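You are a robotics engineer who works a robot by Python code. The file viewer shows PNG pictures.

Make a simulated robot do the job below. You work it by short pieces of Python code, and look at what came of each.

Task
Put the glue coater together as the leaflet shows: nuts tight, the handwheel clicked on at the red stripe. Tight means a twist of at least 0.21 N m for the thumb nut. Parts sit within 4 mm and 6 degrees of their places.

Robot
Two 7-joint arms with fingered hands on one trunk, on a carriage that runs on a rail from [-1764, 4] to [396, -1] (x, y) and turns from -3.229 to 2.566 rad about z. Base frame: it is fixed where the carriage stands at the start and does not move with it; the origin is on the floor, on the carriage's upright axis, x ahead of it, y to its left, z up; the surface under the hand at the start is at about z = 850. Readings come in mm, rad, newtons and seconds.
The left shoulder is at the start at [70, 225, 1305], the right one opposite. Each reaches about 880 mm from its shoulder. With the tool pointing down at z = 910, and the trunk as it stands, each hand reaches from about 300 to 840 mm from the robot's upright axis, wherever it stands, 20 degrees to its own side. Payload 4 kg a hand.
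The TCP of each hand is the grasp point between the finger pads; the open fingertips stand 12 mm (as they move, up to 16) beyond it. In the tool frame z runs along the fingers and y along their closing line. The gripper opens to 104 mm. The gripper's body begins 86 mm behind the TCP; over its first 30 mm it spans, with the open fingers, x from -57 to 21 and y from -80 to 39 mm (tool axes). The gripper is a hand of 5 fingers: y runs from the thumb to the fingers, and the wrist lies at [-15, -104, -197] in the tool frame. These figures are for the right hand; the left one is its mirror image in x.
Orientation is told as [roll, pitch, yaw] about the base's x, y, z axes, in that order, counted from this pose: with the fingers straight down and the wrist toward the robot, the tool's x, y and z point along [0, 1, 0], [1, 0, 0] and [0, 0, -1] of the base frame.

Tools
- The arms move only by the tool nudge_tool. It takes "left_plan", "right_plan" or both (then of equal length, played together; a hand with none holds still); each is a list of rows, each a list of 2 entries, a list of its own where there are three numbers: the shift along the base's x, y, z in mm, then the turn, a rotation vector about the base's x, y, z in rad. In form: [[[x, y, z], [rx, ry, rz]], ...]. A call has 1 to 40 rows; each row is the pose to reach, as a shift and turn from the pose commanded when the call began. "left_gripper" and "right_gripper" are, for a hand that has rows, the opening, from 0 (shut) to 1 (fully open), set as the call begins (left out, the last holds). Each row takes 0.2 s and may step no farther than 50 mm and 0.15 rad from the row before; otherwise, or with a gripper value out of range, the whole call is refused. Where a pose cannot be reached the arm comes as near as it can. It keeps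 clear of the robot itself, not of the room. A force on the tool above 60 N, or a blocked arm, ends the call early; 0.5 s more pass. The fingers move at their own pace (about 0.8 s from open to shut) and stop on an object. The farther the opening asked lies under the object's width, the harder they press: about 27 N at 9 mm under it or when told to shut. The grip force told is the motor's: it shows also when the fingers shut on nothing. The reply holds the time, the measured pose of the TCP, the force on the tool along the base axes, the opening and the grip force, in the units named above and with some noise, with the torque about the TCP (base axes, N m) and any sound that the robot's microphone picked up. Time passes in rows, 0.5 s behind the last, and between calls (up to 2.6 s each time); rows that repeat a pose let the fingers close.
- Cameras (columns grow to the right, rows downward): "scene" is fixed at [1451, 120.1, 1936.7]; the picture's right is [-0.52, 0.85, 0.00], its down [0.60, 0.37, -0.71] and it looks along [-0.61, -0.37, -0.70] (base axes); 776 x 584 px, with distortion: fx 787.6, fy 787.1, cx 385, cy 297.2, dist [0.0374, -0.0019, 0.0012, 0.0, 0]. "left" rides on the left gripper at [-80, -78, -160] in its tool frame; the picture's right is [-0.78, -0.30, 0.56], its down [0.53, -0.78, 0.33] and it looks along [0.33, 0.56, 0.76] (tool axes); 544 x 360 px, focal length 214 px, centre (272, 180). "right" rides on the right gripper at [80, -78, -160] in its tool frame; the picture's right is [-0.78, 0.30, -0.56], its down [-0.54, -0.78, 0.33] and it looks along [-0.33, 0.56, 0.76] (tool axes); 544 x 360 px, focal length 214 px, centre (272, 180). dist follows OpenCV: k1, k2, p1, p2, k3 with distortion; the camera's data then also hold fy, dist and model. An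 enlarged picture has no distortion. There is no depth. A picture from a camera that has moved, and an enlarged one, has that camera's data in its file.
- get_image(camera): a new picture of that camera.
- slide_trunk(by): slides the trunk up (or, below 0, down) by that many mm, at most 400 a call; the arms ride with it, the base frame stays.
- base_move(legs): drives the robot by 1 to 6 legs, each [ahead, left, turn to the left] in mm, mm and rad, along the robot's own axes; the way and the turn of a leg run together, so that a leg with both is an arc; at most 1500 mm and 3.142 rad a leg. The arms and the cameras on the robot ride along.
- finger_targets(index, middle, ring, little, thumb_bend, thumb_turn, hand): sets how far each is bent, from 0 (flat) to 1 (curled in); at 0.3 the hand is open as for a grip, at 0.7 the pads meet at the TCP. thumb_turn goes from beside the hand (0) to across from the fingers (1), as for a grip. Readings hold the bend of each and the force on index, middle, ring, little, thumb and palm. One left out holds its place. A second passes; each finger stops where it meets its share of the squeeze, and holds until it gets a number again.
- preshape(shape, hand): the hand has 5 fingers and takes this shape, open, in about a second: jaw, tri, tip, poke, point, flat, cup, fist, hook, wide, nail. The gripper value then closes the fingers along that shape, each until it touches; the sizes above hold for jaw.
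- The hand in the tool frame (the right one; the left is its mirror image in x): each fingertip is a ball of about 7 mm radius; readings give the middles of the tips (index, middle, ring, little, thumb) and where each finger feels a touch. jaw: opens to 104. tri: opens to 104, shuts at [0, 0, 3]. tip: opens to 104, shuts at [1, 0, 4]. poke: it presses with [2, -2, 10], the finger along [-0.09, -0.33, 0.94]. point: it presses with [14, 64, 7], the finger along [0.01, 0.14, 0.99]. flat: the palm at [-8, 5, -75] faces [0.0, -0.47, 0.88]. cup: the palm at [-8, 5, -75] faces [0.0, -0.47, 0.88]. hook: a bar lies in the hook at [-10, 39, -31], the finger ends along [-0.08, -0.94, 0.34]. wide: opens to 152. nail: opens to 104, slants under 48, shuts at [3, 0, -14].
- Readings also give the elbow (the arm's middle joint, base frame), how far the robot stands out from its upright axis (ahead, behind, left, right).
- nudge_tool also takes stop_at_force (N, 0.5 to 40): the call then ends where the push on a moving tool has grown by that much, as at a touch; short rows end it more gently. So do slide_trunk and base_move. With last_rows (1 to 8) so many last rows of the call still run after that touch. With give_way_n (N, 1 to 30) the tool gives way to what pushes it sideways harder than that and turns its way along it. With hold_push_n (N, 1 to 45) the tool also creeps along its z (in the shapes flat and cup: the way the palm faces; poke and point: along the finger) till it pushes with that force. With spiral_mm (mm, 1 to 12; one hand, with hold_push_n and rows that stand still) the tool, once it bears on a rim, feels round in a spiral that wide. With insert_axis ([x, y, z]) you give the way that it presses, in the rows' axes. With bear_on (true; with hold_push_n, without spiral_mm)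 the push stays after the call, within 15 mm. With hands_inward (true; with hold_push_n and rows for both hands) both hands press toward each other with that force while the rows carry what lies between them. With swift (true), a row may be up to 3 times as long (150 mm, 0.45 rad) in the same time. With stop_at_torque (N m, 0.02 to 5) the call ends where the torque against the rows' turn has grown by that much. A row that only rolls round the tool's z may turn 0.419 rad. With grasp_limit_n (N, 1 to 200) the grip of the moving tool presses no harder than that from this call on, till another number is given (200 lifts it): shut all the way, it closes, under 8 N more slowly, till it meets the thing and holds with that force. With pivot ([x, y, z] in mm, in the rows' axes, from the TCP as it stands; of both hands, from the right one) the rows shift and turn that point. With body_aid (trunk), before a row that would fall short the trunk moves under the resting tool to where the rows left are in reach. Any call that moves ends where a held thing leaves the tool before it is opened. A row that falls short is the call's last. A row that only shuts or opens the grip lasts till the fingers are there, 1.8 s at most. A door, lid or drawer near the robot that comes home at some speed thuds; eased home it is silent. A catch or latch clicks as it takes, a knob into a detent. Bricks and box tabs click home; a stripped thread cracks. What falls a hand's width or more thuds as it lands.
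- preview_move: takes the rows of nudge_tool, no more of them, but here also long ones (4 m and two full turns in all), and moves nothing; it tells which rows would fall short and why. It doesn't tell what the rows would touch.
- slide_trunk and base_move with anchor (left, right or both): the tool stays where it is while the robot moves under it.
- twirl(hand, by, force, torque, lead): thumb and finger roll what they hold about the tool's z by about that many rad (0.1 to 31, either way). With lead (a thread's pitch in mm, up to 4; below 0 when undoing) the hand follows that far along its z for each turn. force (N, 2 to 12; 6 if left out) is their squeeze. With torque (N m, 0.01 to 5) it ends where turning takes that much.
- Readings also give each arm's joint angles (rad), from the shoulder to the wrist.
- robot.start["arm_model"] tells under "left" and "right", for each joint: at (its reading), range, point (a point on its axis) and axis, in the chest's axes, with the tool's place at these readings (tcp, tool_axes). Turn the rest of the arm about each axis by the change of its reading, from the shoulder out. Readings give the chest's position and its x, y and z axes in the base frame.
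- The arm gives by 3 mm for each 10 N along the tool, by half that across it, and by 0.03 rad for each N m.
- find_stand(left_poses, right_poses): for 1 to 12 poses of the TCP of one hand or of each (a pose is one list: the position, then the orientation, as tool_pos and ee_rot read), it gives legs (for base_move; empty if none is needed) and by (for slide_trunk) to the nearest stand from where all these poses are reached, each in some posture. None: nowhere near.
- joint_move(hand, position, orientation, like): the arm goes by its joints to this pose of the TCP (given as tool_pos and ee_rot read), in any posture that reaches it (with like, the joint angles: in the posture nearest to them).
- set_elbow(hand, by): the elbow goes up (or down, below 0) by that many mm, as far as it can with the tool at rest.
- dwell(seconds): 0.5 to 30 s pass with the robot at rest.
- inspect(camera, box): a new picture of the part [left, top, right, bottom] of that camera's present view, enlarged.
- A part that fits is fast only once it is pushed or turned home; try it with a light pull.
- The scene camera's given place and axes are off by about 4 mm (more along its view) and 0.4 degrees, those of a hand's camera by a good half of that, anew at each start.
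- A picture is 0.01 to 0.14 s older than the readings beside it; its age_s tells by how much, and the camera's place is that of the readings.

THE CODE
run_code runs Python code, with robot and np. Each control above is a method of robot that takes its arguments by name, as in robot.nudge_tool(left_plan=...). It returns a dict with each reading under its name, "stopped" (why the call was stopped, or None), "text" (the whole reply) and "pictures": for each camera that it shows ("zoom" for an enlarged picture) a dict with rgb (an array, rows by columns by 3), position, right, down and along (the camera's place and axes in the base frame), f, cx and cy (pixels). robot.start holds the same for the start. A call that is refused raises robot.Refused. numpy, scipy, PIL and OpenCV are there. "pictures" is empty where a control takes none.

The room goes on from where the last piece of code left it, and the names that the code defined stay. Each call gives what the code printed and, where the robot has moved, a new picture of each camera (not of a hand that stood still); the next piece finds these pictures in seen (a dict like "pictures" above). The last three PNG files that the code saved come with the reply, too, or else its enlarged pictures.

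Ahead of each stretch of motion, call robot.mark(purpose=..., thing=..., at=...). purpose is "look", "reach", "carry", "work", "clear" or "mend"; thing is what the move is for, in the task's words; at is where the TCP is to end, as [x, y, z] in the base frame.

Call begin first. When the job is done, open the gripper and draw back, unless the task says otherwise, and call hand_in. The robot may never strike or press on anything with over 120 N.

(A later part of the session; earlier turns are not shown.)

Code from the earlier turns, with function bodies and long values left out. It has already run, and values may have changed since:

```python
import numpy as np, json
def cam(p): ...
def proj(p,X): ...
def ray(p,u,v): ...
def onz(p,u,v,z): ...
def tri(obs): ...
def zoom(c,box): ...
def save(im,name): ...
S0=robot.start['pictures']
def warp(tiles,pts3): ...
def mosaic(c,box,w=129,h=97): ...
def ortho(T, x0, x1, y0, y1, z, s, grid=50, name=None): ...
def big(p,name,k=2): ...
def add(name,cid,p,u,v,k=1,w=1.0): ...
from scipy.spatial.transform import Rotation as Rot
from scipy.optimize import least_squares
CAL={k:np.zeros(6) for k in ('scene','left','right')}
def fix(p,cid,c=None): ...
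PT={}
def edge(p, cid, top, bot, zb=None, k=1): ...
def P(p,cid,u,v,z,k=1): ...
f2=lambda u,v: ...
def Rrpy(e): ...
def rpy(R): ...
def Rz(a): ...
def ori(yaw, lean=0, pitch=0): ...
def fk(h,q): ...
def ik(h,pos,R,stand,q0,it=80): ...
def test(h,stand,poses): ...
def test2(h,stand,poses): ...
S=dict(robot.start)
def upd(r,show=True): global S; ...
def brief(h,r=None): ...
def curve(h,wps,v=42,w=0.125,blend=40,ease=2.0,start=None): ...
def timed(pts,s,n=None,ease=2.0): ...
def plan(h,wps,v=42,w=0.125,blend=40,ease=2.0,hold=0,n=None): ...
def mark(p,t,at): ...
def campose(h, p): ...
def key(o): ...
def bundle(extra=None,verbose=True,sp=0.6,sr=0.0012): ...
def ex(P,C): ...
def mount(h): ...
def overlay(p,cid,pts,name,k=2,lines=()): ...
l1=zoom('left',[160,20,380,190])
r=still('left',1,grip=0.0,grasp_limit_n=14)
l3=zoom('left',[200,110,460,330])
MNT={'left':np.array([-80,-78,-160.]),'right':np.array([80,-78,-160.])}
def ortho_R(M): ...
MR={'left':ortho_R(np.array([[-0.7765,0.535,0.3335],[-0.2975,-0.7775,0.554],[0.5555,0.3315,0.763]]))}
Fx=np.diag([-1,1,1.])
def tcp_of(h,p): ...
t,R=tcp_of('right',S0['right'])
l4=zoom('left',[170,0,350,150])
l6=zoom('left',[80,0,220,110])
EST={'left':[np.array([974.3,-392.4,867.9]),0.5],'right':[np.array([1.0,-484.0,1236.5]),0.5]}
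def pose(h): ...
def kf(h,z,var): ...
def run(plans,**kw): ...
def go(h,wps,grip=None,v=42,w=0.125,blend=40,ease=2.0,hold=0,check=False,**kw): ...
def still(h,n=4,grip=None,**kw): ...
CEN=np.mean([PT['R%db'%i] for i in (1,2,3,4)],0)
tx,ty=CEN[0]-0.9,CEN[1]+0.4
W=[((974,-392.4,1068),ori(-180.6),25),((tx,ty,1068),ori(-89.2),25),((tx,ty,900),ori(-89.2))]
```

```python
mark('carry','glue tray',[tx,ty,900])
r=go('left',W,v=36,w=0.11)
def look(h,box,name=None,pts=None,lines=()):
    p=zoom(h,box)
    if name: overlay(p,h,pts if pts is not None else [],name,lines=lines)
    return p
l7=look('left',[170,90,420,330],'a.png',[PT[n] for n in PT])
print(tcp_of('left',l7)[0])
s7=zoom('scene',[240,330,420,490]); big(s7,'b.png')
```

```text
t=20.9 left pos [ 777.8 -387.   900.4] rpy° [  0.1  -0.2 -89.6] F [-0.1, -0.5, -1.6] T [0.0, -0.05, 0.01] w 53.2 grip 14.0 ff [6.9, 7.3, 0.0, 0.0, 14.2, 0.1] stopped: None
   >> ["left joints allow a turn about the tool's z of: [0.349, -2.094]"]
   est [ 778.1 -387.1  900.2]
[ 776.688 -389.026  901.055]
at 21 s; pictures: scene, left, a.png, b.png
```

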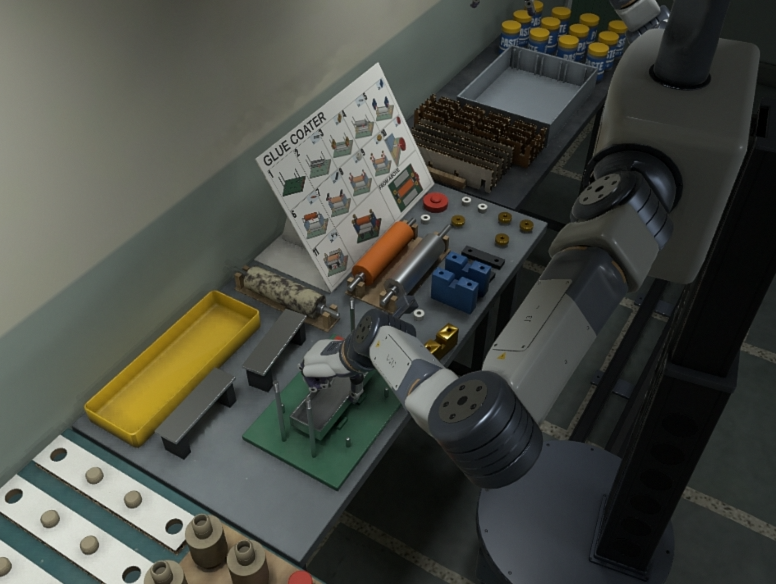

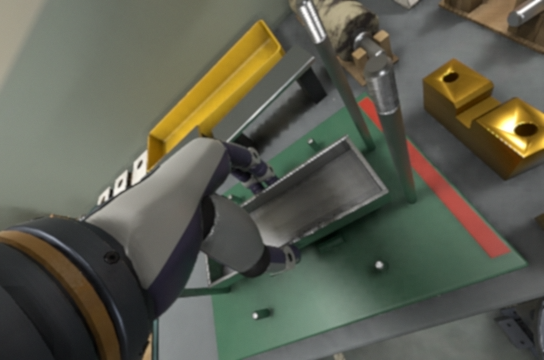

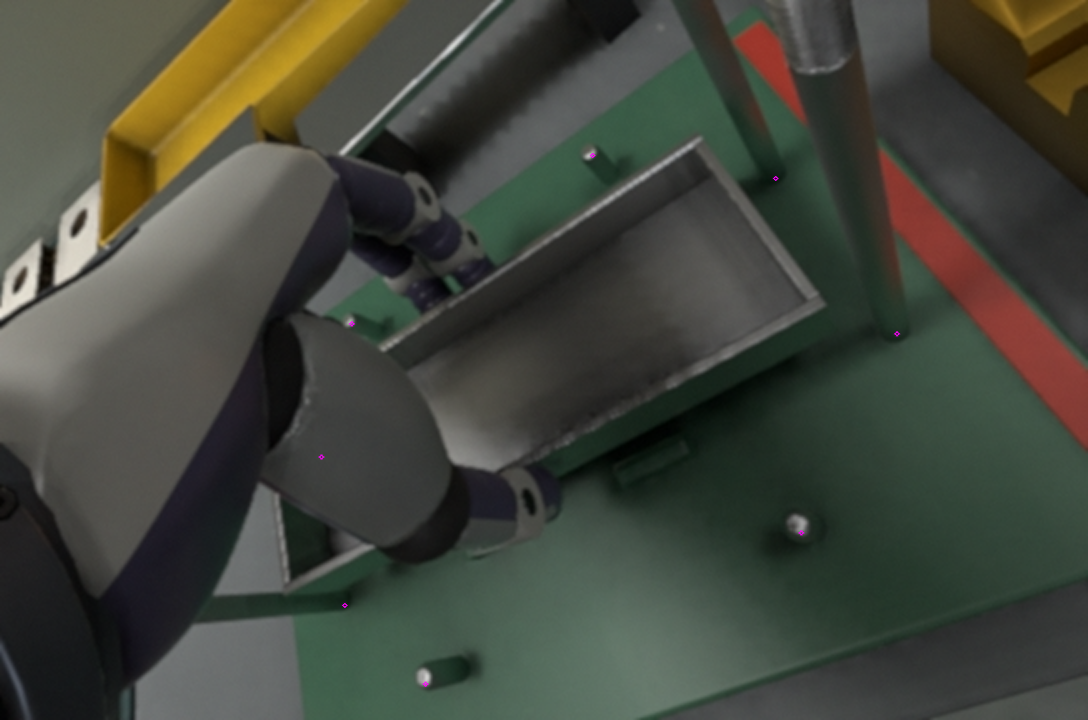

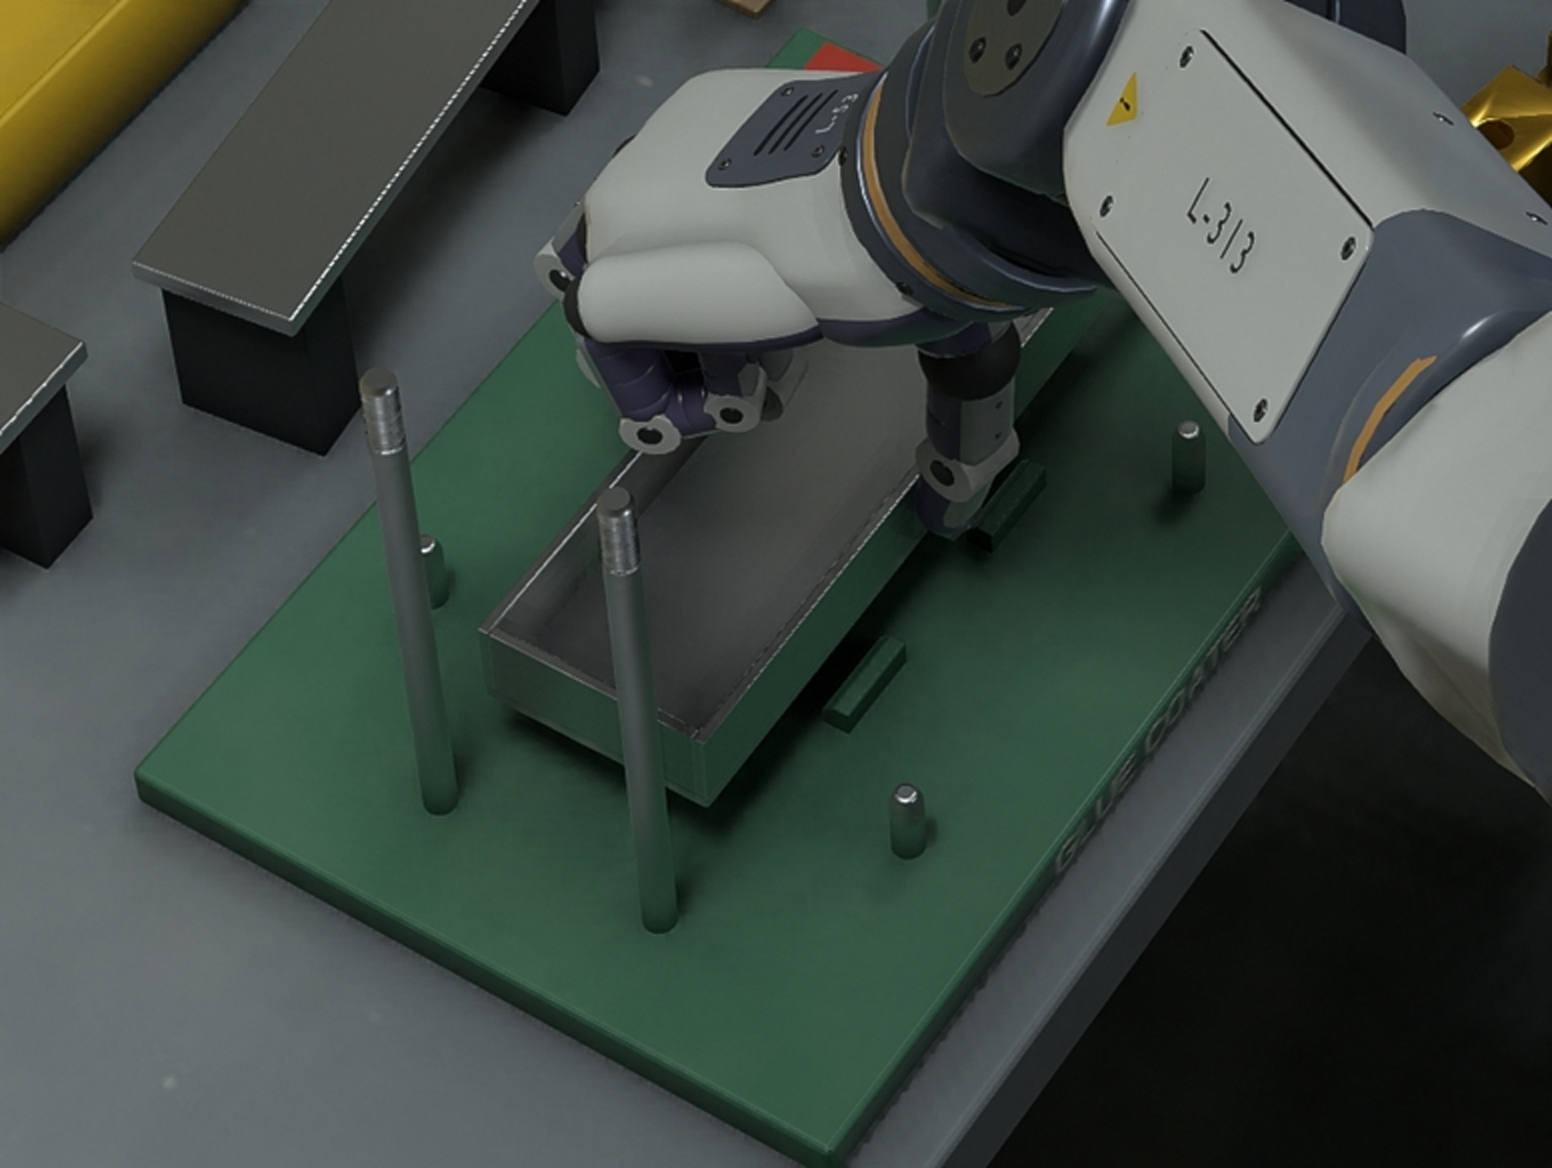

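```python
def un(u,v,k): return ((u+.5)/k-.5,(v+.5)/k-.5)
def pnp(h,p,obs,sp=1.3,sr=0.0015,k=2,upd_est=True):
    # obs: (picture,name or xyz,u,v); returns the correction (6) of this hand camera's pose
    def res(c):
        r=[]
        for q,n,u,v in obs:
            X=PT[n] if isinstance(n,str) else np.array(n); qq=fix(q,h,CAL[h]+c); d=(X-qq['position'])@qq['along']
            r+=list((proj(qq,X)-un(u,v,k))*d/qq['f']/0.35)
        return np.r_[r,c[:3]/sp,c[3:]/sr]
    s=least_squares(res,np.zeros(6),x_scale=[1,1,1,.001,.001,.001])
    q=fix(p,h,CAL[h]+s.x); q0=fix(p,h); t=tcp_of(h,p)[0]+q['position']-q0['position']
    print('pnp',np.round(s.x[:3],1),np.round(s.x[3:]*1000,1),'res',np.round(np.hypot(*s.fun[:-6].reshape(-1,2).T)*.35,1),'tcp',np.round(t,1))
    if upd_est: kf(h,t,0.3)
    return CAL[h]+s.x
def body(obs,c0,yaw0,tilt=0.02,zs=50,k=2,free=None):
    # obs: (fixed picture, model xyz, u, v): fit a rigid pose
    def res(x):
        R=Rot.from_rotvec([x[3],x[4],0]).as_matrix()@Rz(x[5]); r=[]
        for q,m,u,v in obs:
            X=x[:3]+R@np.array(m,float); d=(X-q['position'])@q['along']; r+=list((proj(q,X)-un(u,v,k))*d/q['f']/0.35)
        return np.r_[r,x[3]/tilt,x[4]/tilt,(x[2]-c0[2])/zs]
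    s=least_squares(res,np.r_[c0,0,0,np.radians(yaw0)],x_scale=[1,1,1,.01,.01,.01])
    print('body',np.round(s.x[:3],1),'tilt°',np.round(np.degrees(s.x[3:5]),2),'yaw°',round(np.degrees(s.x[5]),2),'res',np.round(np.hypot(*s.fun[:-3].reshape(-1,2).T)*.35,1))
    return s.x
ob=[('D2t',590,152),('D4t',349,320),('D1t',797,523),('D3t',423,678),('R1b',893,328),('R3b',341,602),('R2b',772,172)]
for n,u,v in ob: add(n,'left',l7,u,v,2)
for n,u,v in [('D3t',906,791),('D1t',1188,427),('R3t',617,496),('R4t',379,377),('R3b',659,920),('R4b',440,800)]: add(n,'scene',s7,u,v,2)
s=bundle(ex,verbose='RD',sp=1.1)
c=pnp('left',l7,[(l7,)+o for o in ob]); q=fix(l7,'left',c); qs=fix(s7,'scene')
x=body([(q,(-90,-30,22),697,137),(q,(-90,30,22),826,303),(q,(90,30,22),284,589),(qs,(90,-30,22),478,630),(qs,(90,30,22),704,745),(qs,(90,30,0),709,808)],[779,-387,885],0)
CEN=np.mean([PT['R%db'%i] for i in (1,2,3,4)],0); print(CEN,EST['left'])
print('lug',[P(s7,'scene',u,v,CEN[2],2) for u,v in [(824,719),(846,732),(906,664),(990,552)]])
```

```text
rms 0.7704348135894065
scene [-2.46  0.61  5.56] [7.5 1.9 0.4]
left [ 0.03  1.61 -5.12] [-1.7 -1.6 -1.6]
right [-1.28  0.59 -2.76] [ 2.5 -3.   1.4]
   left [ 349.6 -455.3 1357.8] [ 0.5 -0.  -0.3] [-0.2  0.1 -0.3]
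   left [ 441.8 -120.5 1357.3] [-0.  -0.3  0.5] [ 0.5 -1.  -0.2]
   left [ 695.6 -310.2 1060.1] [ 0.5  1.1 -0. ] [0.2 0.5 0.4]
   left [1051.6 -307.8 1096.1] [-1.3  0.9 -0.4] [-0.6  0.6  0.2]
   left [1051.8 -313.9 1027.9] [ 0.4 -1.  -0.5] [-0.2 -0.6 -0.3]
   right [  68.2 -393.2 1396.6] [-0.2 -0.7 -0.1] [ 0.3 -0.2  0.3]
   right [ 334.9 -387.4 1396.9] [-0.3  0.9 -0.3] [ 0.1 -0.3 -0.1]
D1t [ 719.6 -321.6  882.9] [0.3, 0.2, 0.3, 0.8, 0.7, 0.4, 0.7]
D2t [ 718.8 -453.   882.8] [0.5, 0.3, 0.8, 0.5, 0.7, 0.4]
D3t [ 839.2 -322.   882.7] [0.5, 0.2, 0.4, 0.2, 0.4, 0.2, 0.4]
D4t [ 838.  -453.2  882.9] [0.9, 0.7, 1.2, 0.1]
R1b [ 674.7 -357.7  864. ] [0.9, 0.2, 0.4, 1.4, 1.3, 0.1]
R1t [ 674.9 -357.6 1011.1] [0.4, 0.3, 0.3]
R2b [ 674.8 -417.5  863.8] [0.4, 0.8, 0.5, 0.4]
R2t [ 674.7 -417.5 1011.1] [0.6, 0.2, 0.1, 0.8]
R3b [ 884.5 -357.9  863.7] [0.2, 0.2, 0.7, 0.4, 0.7, 0.4, 0.4]
R3t [ 884.1 -357.9 1010.9] [0.7, 0.4, 0.6, 0.4, 0.4, 0.1, 0.6]
R4b [ 884.2 -417.9  863.7] [0.1, 0.7, 0.8, 0.8, 0.3]
R4t [ 884.1 -417.8 1011. ] [0.6, 0.5, 0.8, 0.2, 0.5]
pnp [ 0.5  1.1 -0. ] [0.4 0.6 0.4] res [0.4 0.1 0.4 0.2 0.1 0.4 0.3] tcp [ 776.9 -388.   900.4]
body [ 777.7 -388.3  881.6] tilt° [ 0.04 -2.47] yaw° 1.22 res [0.8 0.3 1.3 0.8 0.3 0.7]
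[ 779.578 -387.759  863.795] [array([ 777.264, -387.693,  900.368]), 0.20370370370370364]
lug [array([ 821.187, -356.973,  863.795]), array([ 821.597, -350.719,  863.795]), array([ 798.661, -349.494,  863.795]), array([ 761.612, -350.366,  863.795])]
at 21 s; pictures: none, as the robot has not moved
```

```python
p,R=pose('left'); R2=Rot.from_rotvec([0,np.radians(1.8),np.radians(-1.0)]).as_matrix()@R
tgt=p+[2.2,0.5,-24]
mark('carry','glue tray',tgt+[0,0,5])
r=go('left',[(p+[2.2,0.5,-7],R2,3),(tgt,R2)],v=4,w=0.03,ease=1,stop_at_force=4)
l8=look('left',[170,90,420,330],'a.png',[PT[n] for n in PT])
s8=zoom('scene',[240,330,420,490]); big(s8,'b.png')
```

```text
t=23.1 left pos [ 781.4 -388.1  880.2] rpy° [ -1.7  -0.1 -90.3] F [0.9, -2.5, 0.9] T [0.0, -0.02, -0.03] w 53.4 grip 14.2 ff [7.1, 7.4, 0.0, 0.0, 13.5, 0.0] stopped: stopped in row 8 (left hand): the force on the tool changed by as much as was asked; the commanded pose now lies on the row's line, as far along as the tool got
   >> ["left joints allow a turn about the tool's z of: [0.349, -2.269]", "stopped in row 8 (left hand): the force on the tool changed by as much as was asked; the commanded pose now lies on the row's line, as far along as the tool got"]
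   est [ 781.4 -388.1  880.2]
at 23 s; pictures: scene, left, a.png, b.png
```

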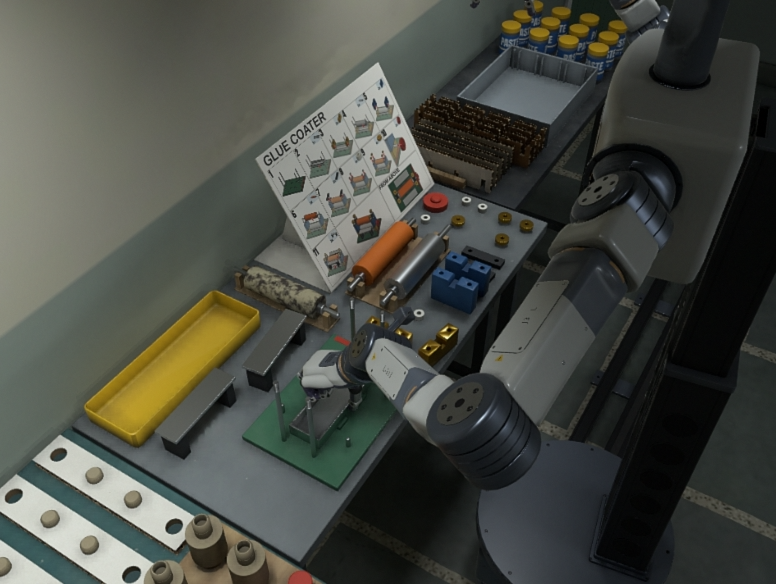

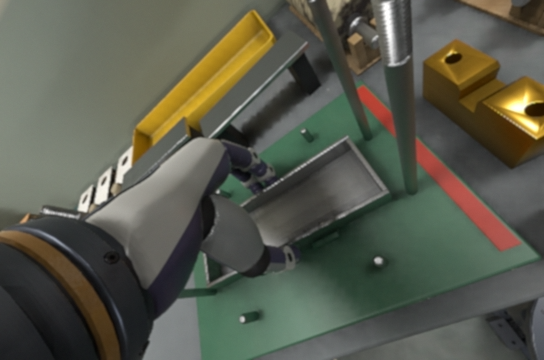

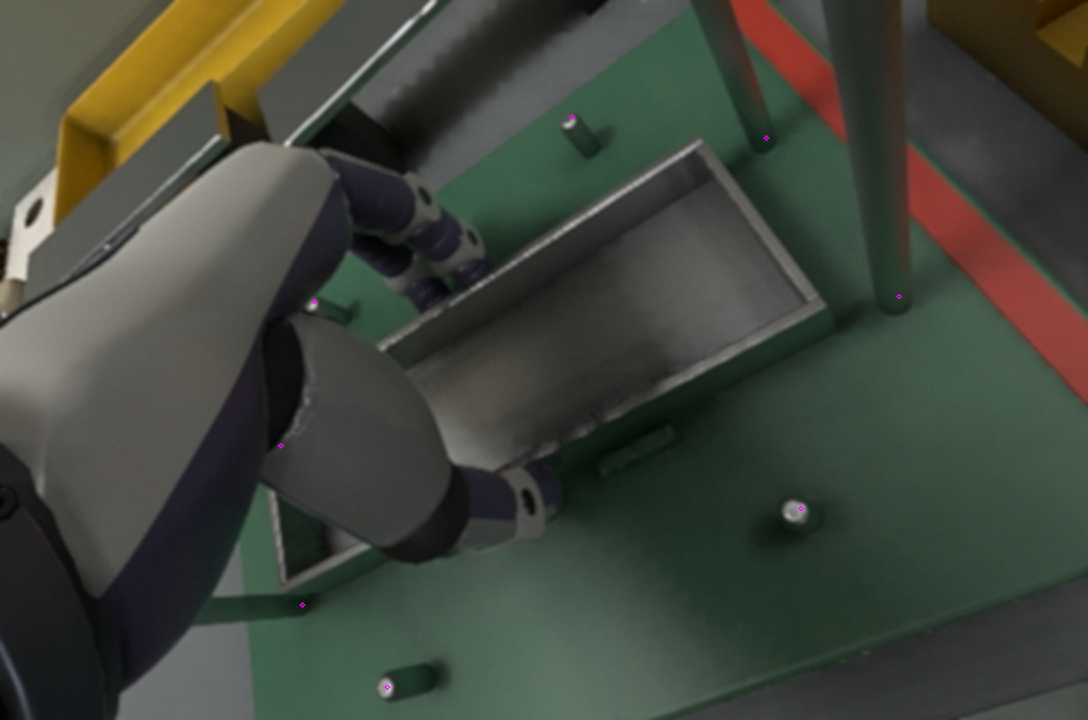

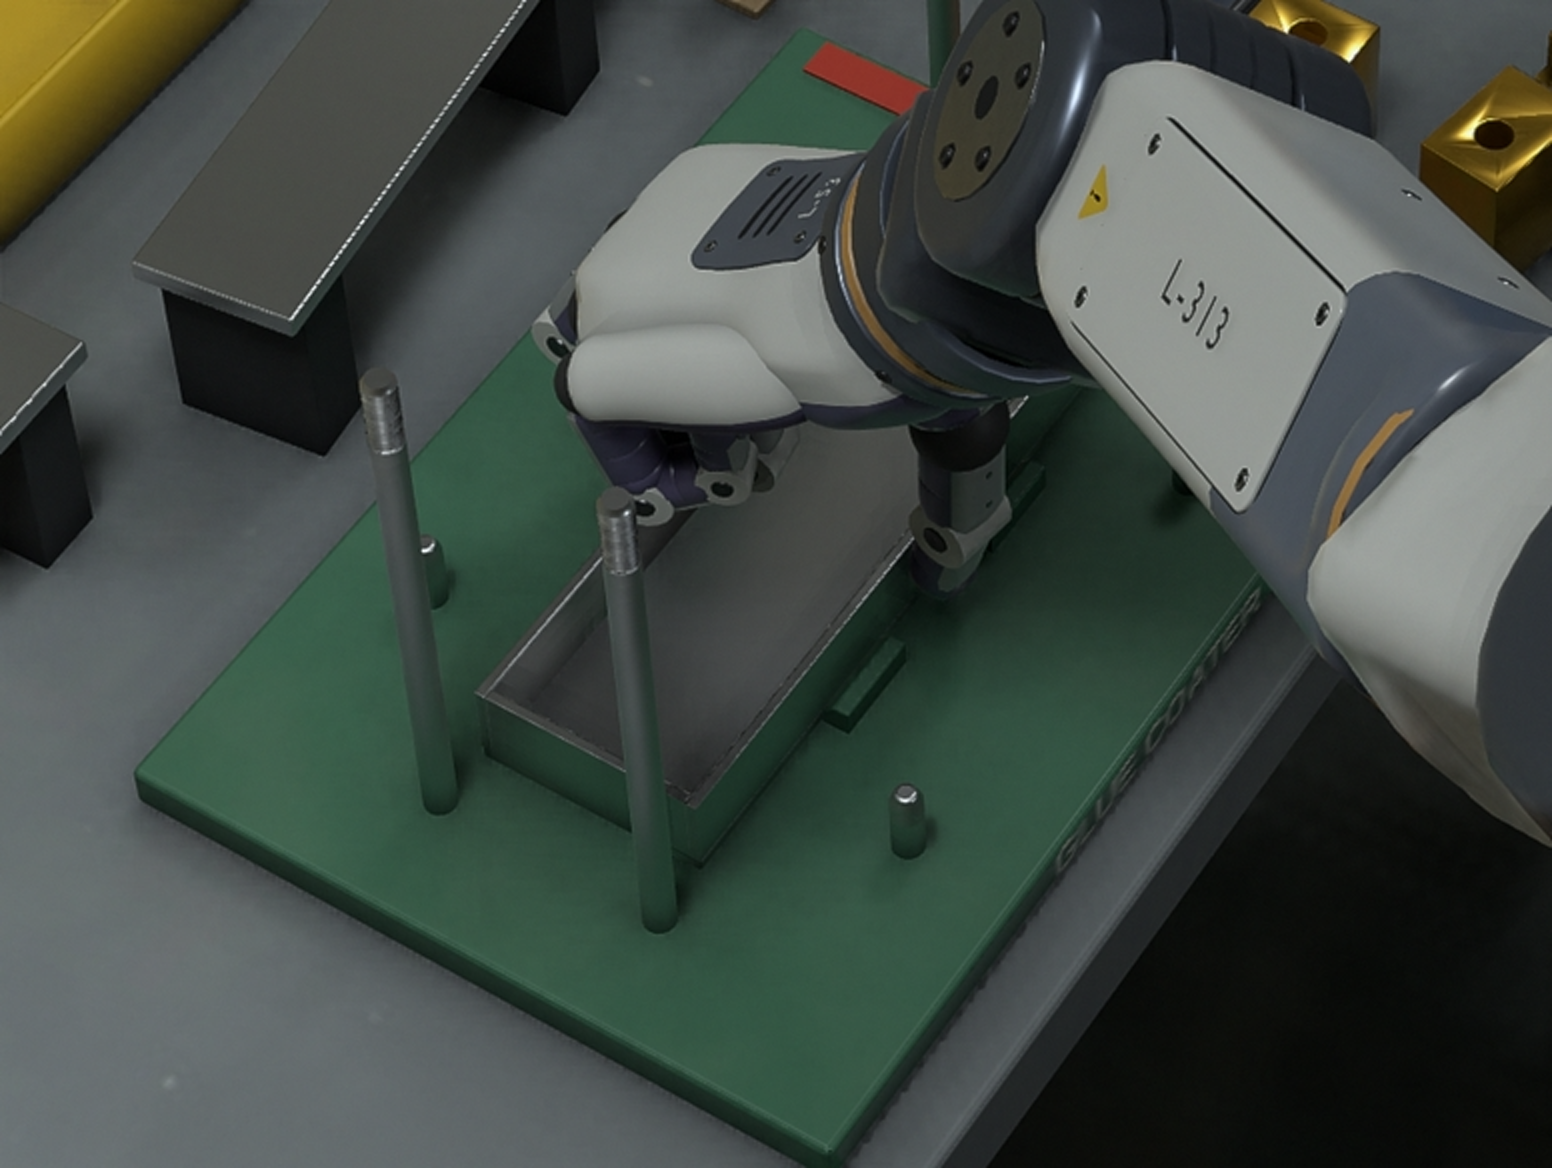

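```python
ob=[('D2t',569,121),('D4t',312,304),('D1t',794,511),('D3t',385,687),('R1b',894,304),('R3b',303,604),('R2b',763,144)]
c=pnp('left',l8,[(l8,)+o for o in ob]); q=fix(l8,'left',c); qs=fix(s8,'scene')
for n,u,v in ob: add(n,'left',l8,u,v,2)
x=body([(q,(-90,-30,22),699,139),(q,(-90,30,22),828,304),(q,(90,30,22),281,587),(qs,(90,-30,22),474,694),(qs,(90,30,22),695,808),(qs,(90,30,0),701,866),(qs,(90,-30,0),486,755)],[779,-387,864],0)
print(CEN,EST)
```

```text
pnp [ 0.5 -1.5 -1.5] [-1.  -0.  -1.2] res [0.3 0.6 0.2 0.2 0.7 0.7 0.3] tcp [ 779.  -388.   881.5]
body [ 779.3 -387.5  863.1] tilt° [ 1.61 -0.64] yaw° -0.01 res [1.1 0.2 1.2 0.4 0.5 0.1 0.9]
[ 779.578 -387.759  863.795] {'left': [array([ 779.489, -388.029,  881.18 ]), 0.23516110424826342], 'right': [array([   1. , -484. , 1236.5]), 0.5]}
at 23 s; pictures: none, as the robot has not moved
```

```python
mark('clear','glue tray',[779,-388,961])
r=still('left',1,grip=0.8)
def trunk(by):
    z0=np.mean([S['chest position'][2]]); r=upd(robot.slide_trunk(by=by))
    for h in EST:
        EST[h][0]=EST[h][0]+[0,0,by]; EST[h][1]+=0.7; kf(h,S[h+'_tool_pos'],1.1); brief(h)
    print(S['chest position'])
trunk(80)
s=bundle(ex,verbose='G',sp=1.1)
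def blockpose(h,ctop,yaw,depth=9,lean=33):
    sg=1 if h=='left' else -1
    xh=Rz(np.radians(yaw))@np.array([0,1,0.])   # tool +x, level
    return np.array(ctop,float)+[0,0,-depth]+xh*sg*2.1, ori(yaw,sg*lean)
cB=(PT['GB1']+PT['GB2'])/2; yB=np.degrees(np.arctan2(*(PT['GB2']-PT['GB1'])[1::-1])); print(cB,yB)
pB,RB=blockpose('left',cB,yB)
W=[((765,-320,1005),ori(-75,8),60),((630,-262,990),ori(-28,28),60),(pB+[0,6,45],RB)]
rows=go('left',W,check=True)
```

```text
t=24.3 left pos [ 781.3 -387.9  880.2] rpy° [ -1.7  -0.2 -90.3] F [0.3, -0.1, -0.2] T [-0.01, -0.01, 0.04] w 80.9 grip 0.0 ff [0.0, 0.1, 0.1, 0.0, 0.1, 0.0] stopped: None
   >> ["left joints allow a turn about the tool's z of: [0.349, -2.269]"]
   est [ 779.5 -388.   881.2]
t=25.9 left pos [ 780.9 -387.1  960. ] rpy° [ -1.7  -0.1 -90.3] F [0.1, 0.2, 1.0] T [0.01, -0.01, 0.02] w 80.9 grip 0.0 ff [0.0, 0.1, 0.0, 0.0, 0.0, 0.0] stopped: None
t=25.9 right pos [   1.5 -484.9 1316. ] rpy° [  0.1   0.  -80.5] F [-0.2, 0.4, 0.6] T [0.01, 0.0, -0.01] w 103.3 grip 0.1 ff [0.0, 0.0, 0.0, 0.1, 0.0, 0.0] stopped: None
[395.4, -1.9, 1386.5]
rms 0.7767090665226747
scene [-2.26  0.64  5.08] [7.3 1.8 0.3]
left [ 0.26  1.51 -5.27] [-2.  -1.7 -1.9]
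right [-1.35  0.55 -2.65] [ 2.4 -3.   1.2]
   left [ 349.6 -455.3 1357.8] [0.3 0.  0. ] [-0.1  0.1 -0.2]
   left [ 441.8 -120.5 1357.3] [-0.2 -0.2  0.8] [ 0.7 -1.1  0.1]
   left [ 695.6 -310.2 1060.1] [0.4 1.4 0.3] [0.4 0.5 0.5]
   left [ 705.7 -308.9 1042. ] [ 0.3 -1.1 -1.1] [-0.6 -0.  -0.8]
   left [1051.6 -307.8 1096.1] [-1.2  1.2 -0.3] [-0.6  0.7  0.3]
   left [1051.8 -313.9 1027.9] [ 0.5 -0.7 -0.4] [-0.1 -0.5 -0.2]
   right [  68.2 -393.2 1396.6] [-0.2 -0.6 -0. ] [ 0.3 -0.1  0.3]
   right [ 334.9 -387.4 1396.9] [-0.4  0.9 -0.3] [ 0.1 -0.3 -0.1]
GA1 [ 605.7 -356.3  893.3] [0.3, 0.1, 0.6]
GA2 [ 605.2 -416.6  893.4] [0.2, 0.7, 0.3, 1.2, 0.0]
GB1 [ 551.5 -291.5  893.3] [0.2, 0.2]
GB2 [ 611.4 -301.3  893.5] [0.2, 0.3, 0.3]
[ 581.429 -296.361  893.39 ] -9.296297859560072
15 every row is in reach
left fingertips at the last pose, as now bent (base frame): [[629.0, -306.0, 931.0], [631.0, -291.0, 921.0], [583.0, -237.0, 962.0], [585.0, -223.0, 961.0], [533.0, -282.0, 927.0]]
at 26 s; pictures: scene, right, left
```

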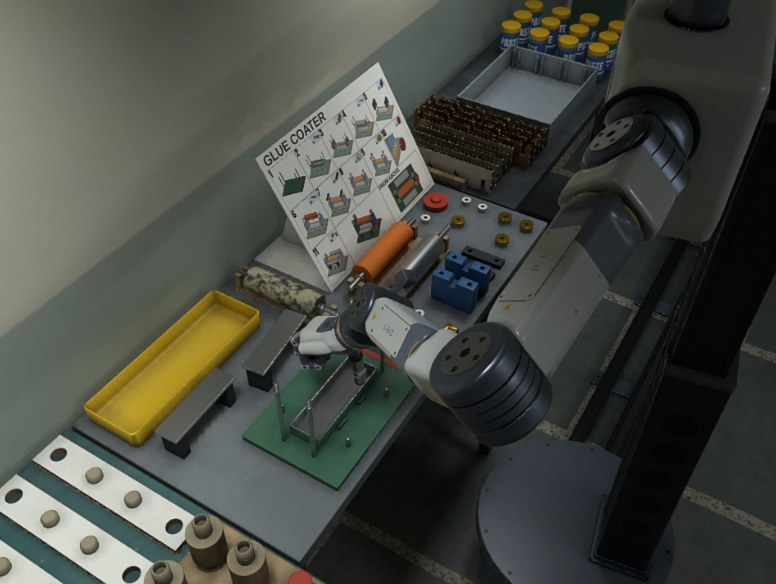

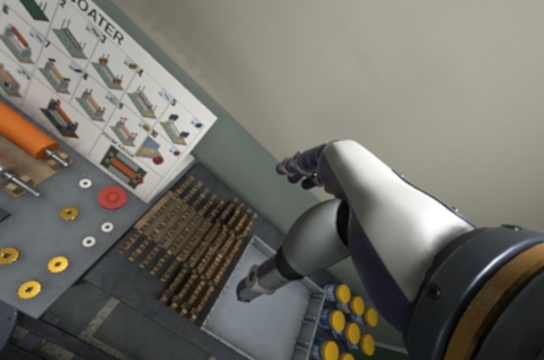

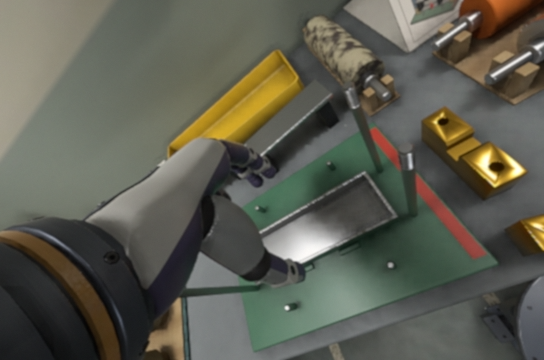

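```python
ZT=853.3
def handspheres(h,w):
    a=w/2+7
    Sx=[(7,a,4,8),(-10,a,4,8),(0,-a,3,9),(9,max(a,30)+5,-22,11),(-10,max(a,30)+5,-22,11),(11,44,-50,11),(-9,44,-50,11)]
    Sx+=[(x,25,-85,13) for x in (12,-8,-28,-46)]+[(0,-a-5,-22,12),(0,-55,-60,15),(0,-55,-100,22),(-27,15,-45,12),(-42,12,-50,12),(-40,-15,-100,20),(-15,-15,-110,34),(-15,-45,-128,36),(-15,-71,-153,40),(-15,-104,-197,50),(80,-78,-163,22),(50,-75,-162,9)]
    Sx=np.array(Sx,float)
    if h=='left': Sx[:,0]*=-1
    return Sx
OB={}
for i in range(1,5): OB['R%d'%i]=('cyl',PT['R%db'%i][:2],4,1011)
for i in range(1,5): OB['D%d'%i]=('cyl',PT['D%dt'%i][:2],4,883)
def box(c,hx,hy,z1,yaw=0): return ('box',np.array(c[:2],float),hx,hy,z1,yaw)
OB['table']=box((595,-520),455,250,ZT); OB['base']=box((779.5,-387.7),135,95,863.7)
OB['tray']=box((779.5,-387.7),90,30,886)
OB['GA']=box((605.5,-386.4),12,44,893.4); OB['GB']=box(cB,44,12,893.4,yB)
OB['B1']=box((447,-334.5),12.5,44,916); OB['B2']=box((393,-334.3),12.5,44,916)
OB['steel']=box((425.5,-433.5),80,25,910); OB['orange']=box((425.5,-507.5),80,25,910)
OB['cradle+']=box((531,-470),8,58,894); OB['cradle-']=box((320,-470),8,58,894)
OB['dirty']=box((622,-610),30,125,910); OB['T1']=box((747,-534),75,22,911,6.9); OB['T2']=box((925,-560),75,22,911,1.6)
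OB['ytray']=box((860,-675),170,70,885); OB['pegs']=box((1170,-352),100,70,956); OB['card']=box((20,-480),110,170,960)
def sdist(o,X):
    if o[0]=='cyl':
        dr=np.linalg.norm(X[:,:2]-o[1],axis=1)-o[2]; dz=X[:,2]-o[3]
        return np.where((dr>0)&(dz>0),np.hypot(dr,dz),np.maximum(dr,dz))
    d=(X[:,:2]-o[1])@Rz(np.radians(o[5]))[:2,:2]; q=np.c_[np.abs(d)-[o[2],o[3]],X[:,2]-o[4]]
    return np.linalg.norm(np.maximum(q,0),axis=1)+np.minimum(q.max(1),0)
def leafd(X):
    n=np.array([0,259.2,154.6]); n/=np.linalg.norm(n); d=(X-[0,-541,ZT])@n
    ox=np.maximum(np.abs(X[:,0]-349)-210,0); oz=np.maximum(X[:,2]-1115,0)
    return np.where((ox>0)|(oz>0),np.sqrt(np.maximum(d,0)**2+ox**2+oz**2),d)
def clear(h,rows,w=104,skip=(),held=None,start=None,lim=25):
    p0,Ra=start or pose(h); Sx=handspheres(h,w); nh=len(Sx)
    if held is not None: Sx=np.vstack([Sx,held])
    K=np.array([[0]*6]+[r[0]+r[1] for r in rows],float); t=np.linspace(0,len(K)-1,(len(K)-1)*5+1)
    K=np.stack([np.interp(t,np.arange(len(K)),K[:,j]) for j in range(6)],1); out={}
    for ti,k in zip(t,K):
        X=p0+k[:3]+Sx[:,:3]@(Rot.from_rotvec(k[3:]).as_matrix()@Ra).T
        for n in list(OB)+['leaf']:
            if n in skip: continue
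            d=(leafd(X) if n=='leaf' else sdist(OB[n],X))-Sx[:,3]; j=d.argmin()
            if n not in out or d[j]<out[n][0]: out[n]=(round(float(d[j]),1),'row%.1f'%ti,'held' if j>=nh else tuple(int(a) for a in Sx[j,:3]))
    print('clearance',{n:v for n,v in out.items() if v[0]<lim})
clear('left',rows)
W=[((775,-315,1000),ori(-75,8),60),((630,-255,990),ori(-28,28),60),(pB+[0,6,45],RB)]
rows=plan('left',W); clear('left',rows)
```

```text
clearance {'GB': (22.7, 'row15.0', (10, 59, 4))}
clearance {'GB': (22.7, 'row15.0', (10, 59, 4))}
at 26 s; pictures: none, as the robot has not moved
```

```python
mark('reach','brass bearing block',pB+[0,6,45])
r=go('left',W,grip=1.0)
print(S['left_fingertips'],S['left_joint angles'])
def boxlines(c,hx,hy,z0,z1,yaw):
    Rr=Rz(np.radians(yaw)); L_=[]
    for z in (z0,z1): L_.append([np.r_[c[:2],0]+Rr@[a*hx,b*hy,0]+[0,0,z] for a,b in ((1,1),(1,-1),(-1,-1),(-1,1),(1,1))])
    return L_
la=look('left',[180,60,420,330],'a.png',[PT[n] for n in PT],boxlines(cB,43.7,12,ZT,893.4,yB))
```

```text
t=29.5 left pos [ 583.2 -288.3  929.1] rpy° [-33.2  -0.3  -9.4] F [-0.3, 0.6, -0.1] T [0.01, 0.01, -0.02] w 103.6 grip 0.1 ff [0.0, 0.1, 0.0, 0.1, 0.0, 0.0] stopped: None
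   >> ["left joints allow a turn about the tool's z of: [3.316, -1.571]"]
   est [ 582.6 -288.3  929.2]
[[-9.2, 57.9, 3.0], [9.4, 59.5, 3.6], [25.5, -7.2, -55.4], [37.1, -7.8, -61.9], [-0.4, -59.9, 1.5]] [0.026, 0.552, -1.267, 2.154, -0.641, -1.88, 2.601]
at 29 s; pictures: scene, left, a.png
```

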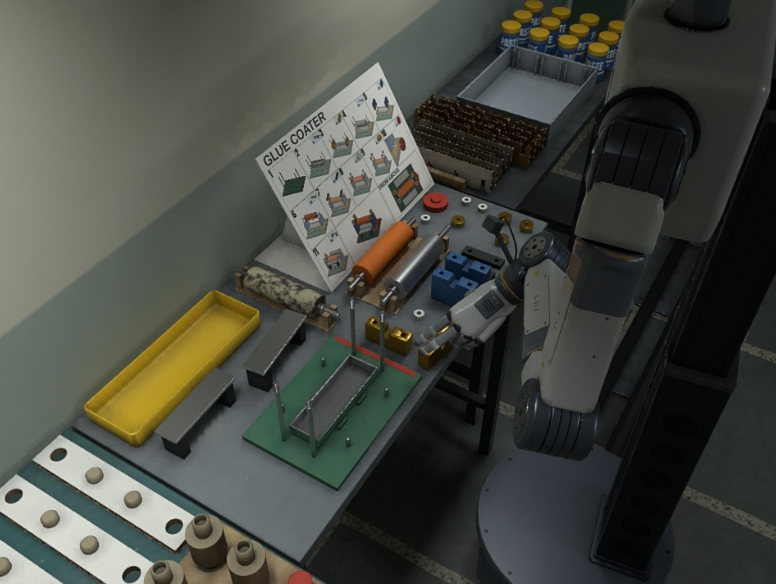

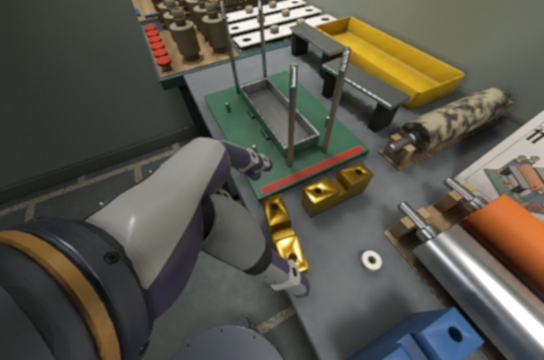

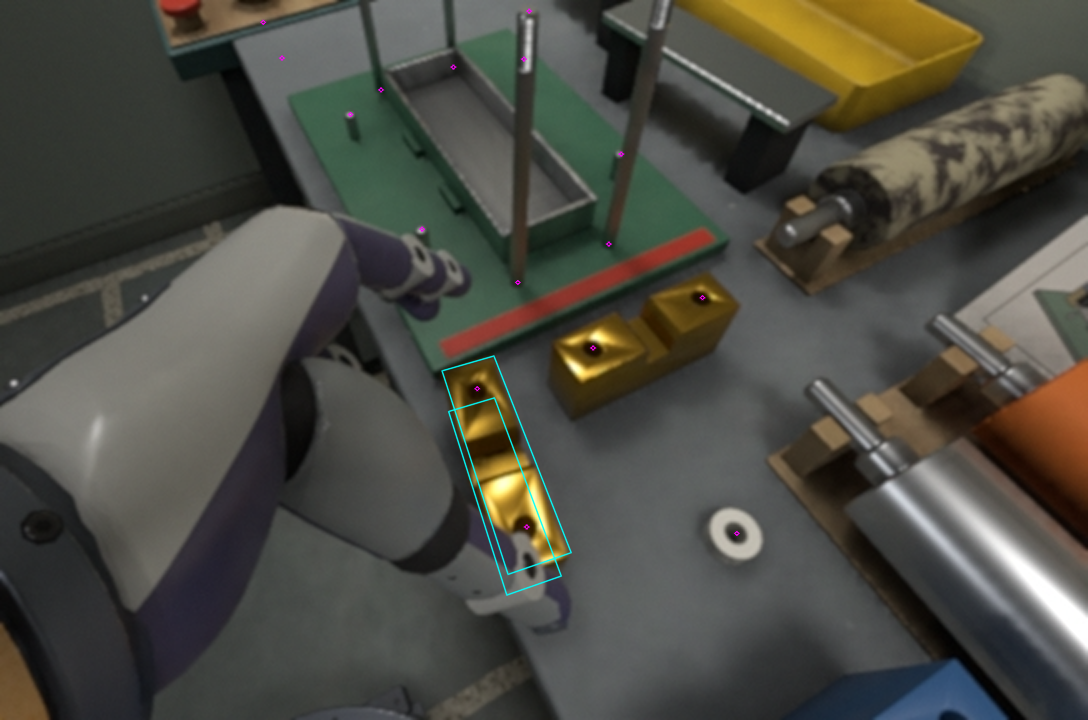

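```python
ob=[('R1t',528,16),('R1b',518,279),('R2b',610,241),('D1t',421,230),('D3t',350,116),('GA1',593,348),('GA2',701,298),('GB2',476,388),('GB1',525,526),('S0',735,533)]
for n,u,v in ob: add(n,'left',la,u,v,2)
s=bundle(ex,verbose='GR',sp=1.1)
c=pnp('left',la,[(la,)+o for o in ob])
cB=(PT['GB1']+PT['GB2'])/2; yB=np.degrees(np.arctan2(*(PT['GB2']-PT['GB1'])[1::-1])); print(cB,yB)
pB,RB=blockpose('left',cB,yB)
mark('reach','brass bearing block',pB)
r=go('left',[(pB+[0,0,20],RB,10),(pB,RB)],v=15)
r=still('left',1,grip=0.0,grasp_limit_n=22)
print(S['left_fingertips'])
def tips(h,p,c=None):
    t,R=tcp_of(h,p); return [t+R@np.array(f) for f in S[h+'_fingertips']]
lb_=zoom('left',[200,120,380,320]); overlay(lb_,'left',tips('left',lb_)+[PT[n] for n in ('GB1','GB2','GA1','GA2','R1b','R2b','S0')],'a.png')
sb_=zoom('scene',[380,290,509,387]); big(sb_,'b.png')
```

```text
rms 0.8628076844378599
scene [-1.97  1.2   5.41] [7.5 1.6 0.5]
left [ 0.5   1.45 -5.34] [-2.4 -2.5 -1.9]
right [-1.49  0.72 -2.62] [ 2.8 -2.8  1.2]
   left [ 349.6 -455.3 1357.8] [0.4 0.1 0.1] [-0.   0.2 -0.1]
   left [ 441.8 -120.5 1357.3] [-0.1 -0.1  1. ] [ 0.9 -0.6 -0.5]
   left [ 507.7 -255.9 1107.4] [ 0.1 -0.3 -1. ] [-0.6 -1.   1.2]
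   left [ 695.6 -310.2 1060.1] [0.2 1.5 0.5] [0.3 0.4 0.2]
   left [ 705.7 -308.9 1042. ] [ 0.2 -1.  -1. ] [-0.6 -0.1 -1.1]
   left [1051.6 -307.8 1096.1] [-1.2  1.2 -0.2] [-0.5  1.   0.4]
   left [1051.8 -313.9 1027.9] [ 0.5 -0.7 -0.2] [ 0.1 -0.3 -0.3]
   right [  68.2 -393.2 1396.6] [-0.2 -0.6 -0. ] [ 0.3 -0.1  0.3]
   right [ 334.9 -387.4 1396.9] [-0.4  0.9 -0.3] [ 0.2 -0.3 -0.1]
GA1 [ 605.7 -356.3  893.1] [0.3, 0.1, 0.6, 0.2]
GA2 [ 605.3 -416.5  893.2] [0.2, 0.6, 0.3, 1.2, 0.2, 0.3]
GB1 [ 551.6 -291.3  893.1] [0.2, 0.3, 0.3]
GB2 [ 611.6 -301.1  893.3] [0.2, 0.2, 0.3, 0.3]
R1b [ 675.2 -357.5  863.8] [1.0, 0.2, 0.6, 1.2, 1.3, 0.1, 0.7, 1.4]
R1t [ 675.1 -357.5 1010.5] [0.5, 0.4, 0.4, 0.8]
R2b [ 675.2 -417.5  863.6] [0.6, 0.6, 0.8, 0.2, 0.5, 1.6]
R2t [ 675.  -417.4 1010.6] [0.6, 0.2, 0.2, 0.8]
R3b [ 884.8 -357.8  863.3] [0.2, 0.2, 0.7, 0.4, 0.6, 0.5, 0.5, 0.6]
R3t [ 884.4 -357.7 1010.5] [0.7, 0.4, 0.5, 0.4, 0.4, 0.1, 0.6]
R4b [ 884.5 -417.7  863.4] [0.1, 0.8, 0.9, 0.8, 0.3]
R4t [ 884.4 -417.6 1010.5] [0.6, 0.5, 0.8, 0.2, 0.5]
pnp [ 0.2 -0.4 -1. ] [-0.9 -1.4  1.5] res [0.8 1.4 1.6 0.6 0.8 0.2 0.3 0.3 0.3 0.3] tcp [ 582.3 -289.4  931.4]
[ 581.616 -296.2    893.226] -9.331067174377807
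t=31.0 left pos [ 581.  -294.1  882.5] rpy° [-32.9  -0.1  -9.4] F [-0.5, 0.5, -0.8] T [0.02, -0.01, -0.04] w 103.6 grip 0.0 ff [0.0, 0.0, 0.0, 0.1, 0.1, 0.0] stopped: None
   >> ["left joints allow a turn about the tool's z of: [3.491, -1.571]"]
   est [ 581.6 -294.1  883.6]
t=32.1 left pos [ 580.7 -294.2  882.6] rpy° [-32.9  -0.1  -9.5] F [-1.5, -1.1, -0.1] T [-0.03, -0.06, 0.02] w 87.0 grip 22.2 ff [3.4, 3.5, 0.1, 0.0, 8.5, 0.1] stopped: None
   >> ["left joints allow a turn about the tool's z of: [3.491, -1.571]"]
   est [ 581.6 -294.1  883.6]
[[-9.0, 50.3, 3.7], [8.8, 49.5, 3.7], [25.0, -6.5, -55.8], [36.3, -8.4, -62.2], [0.0, -48.9, 4.1]]
at 32 s; pictures: scene, left, a.png, b.png
```

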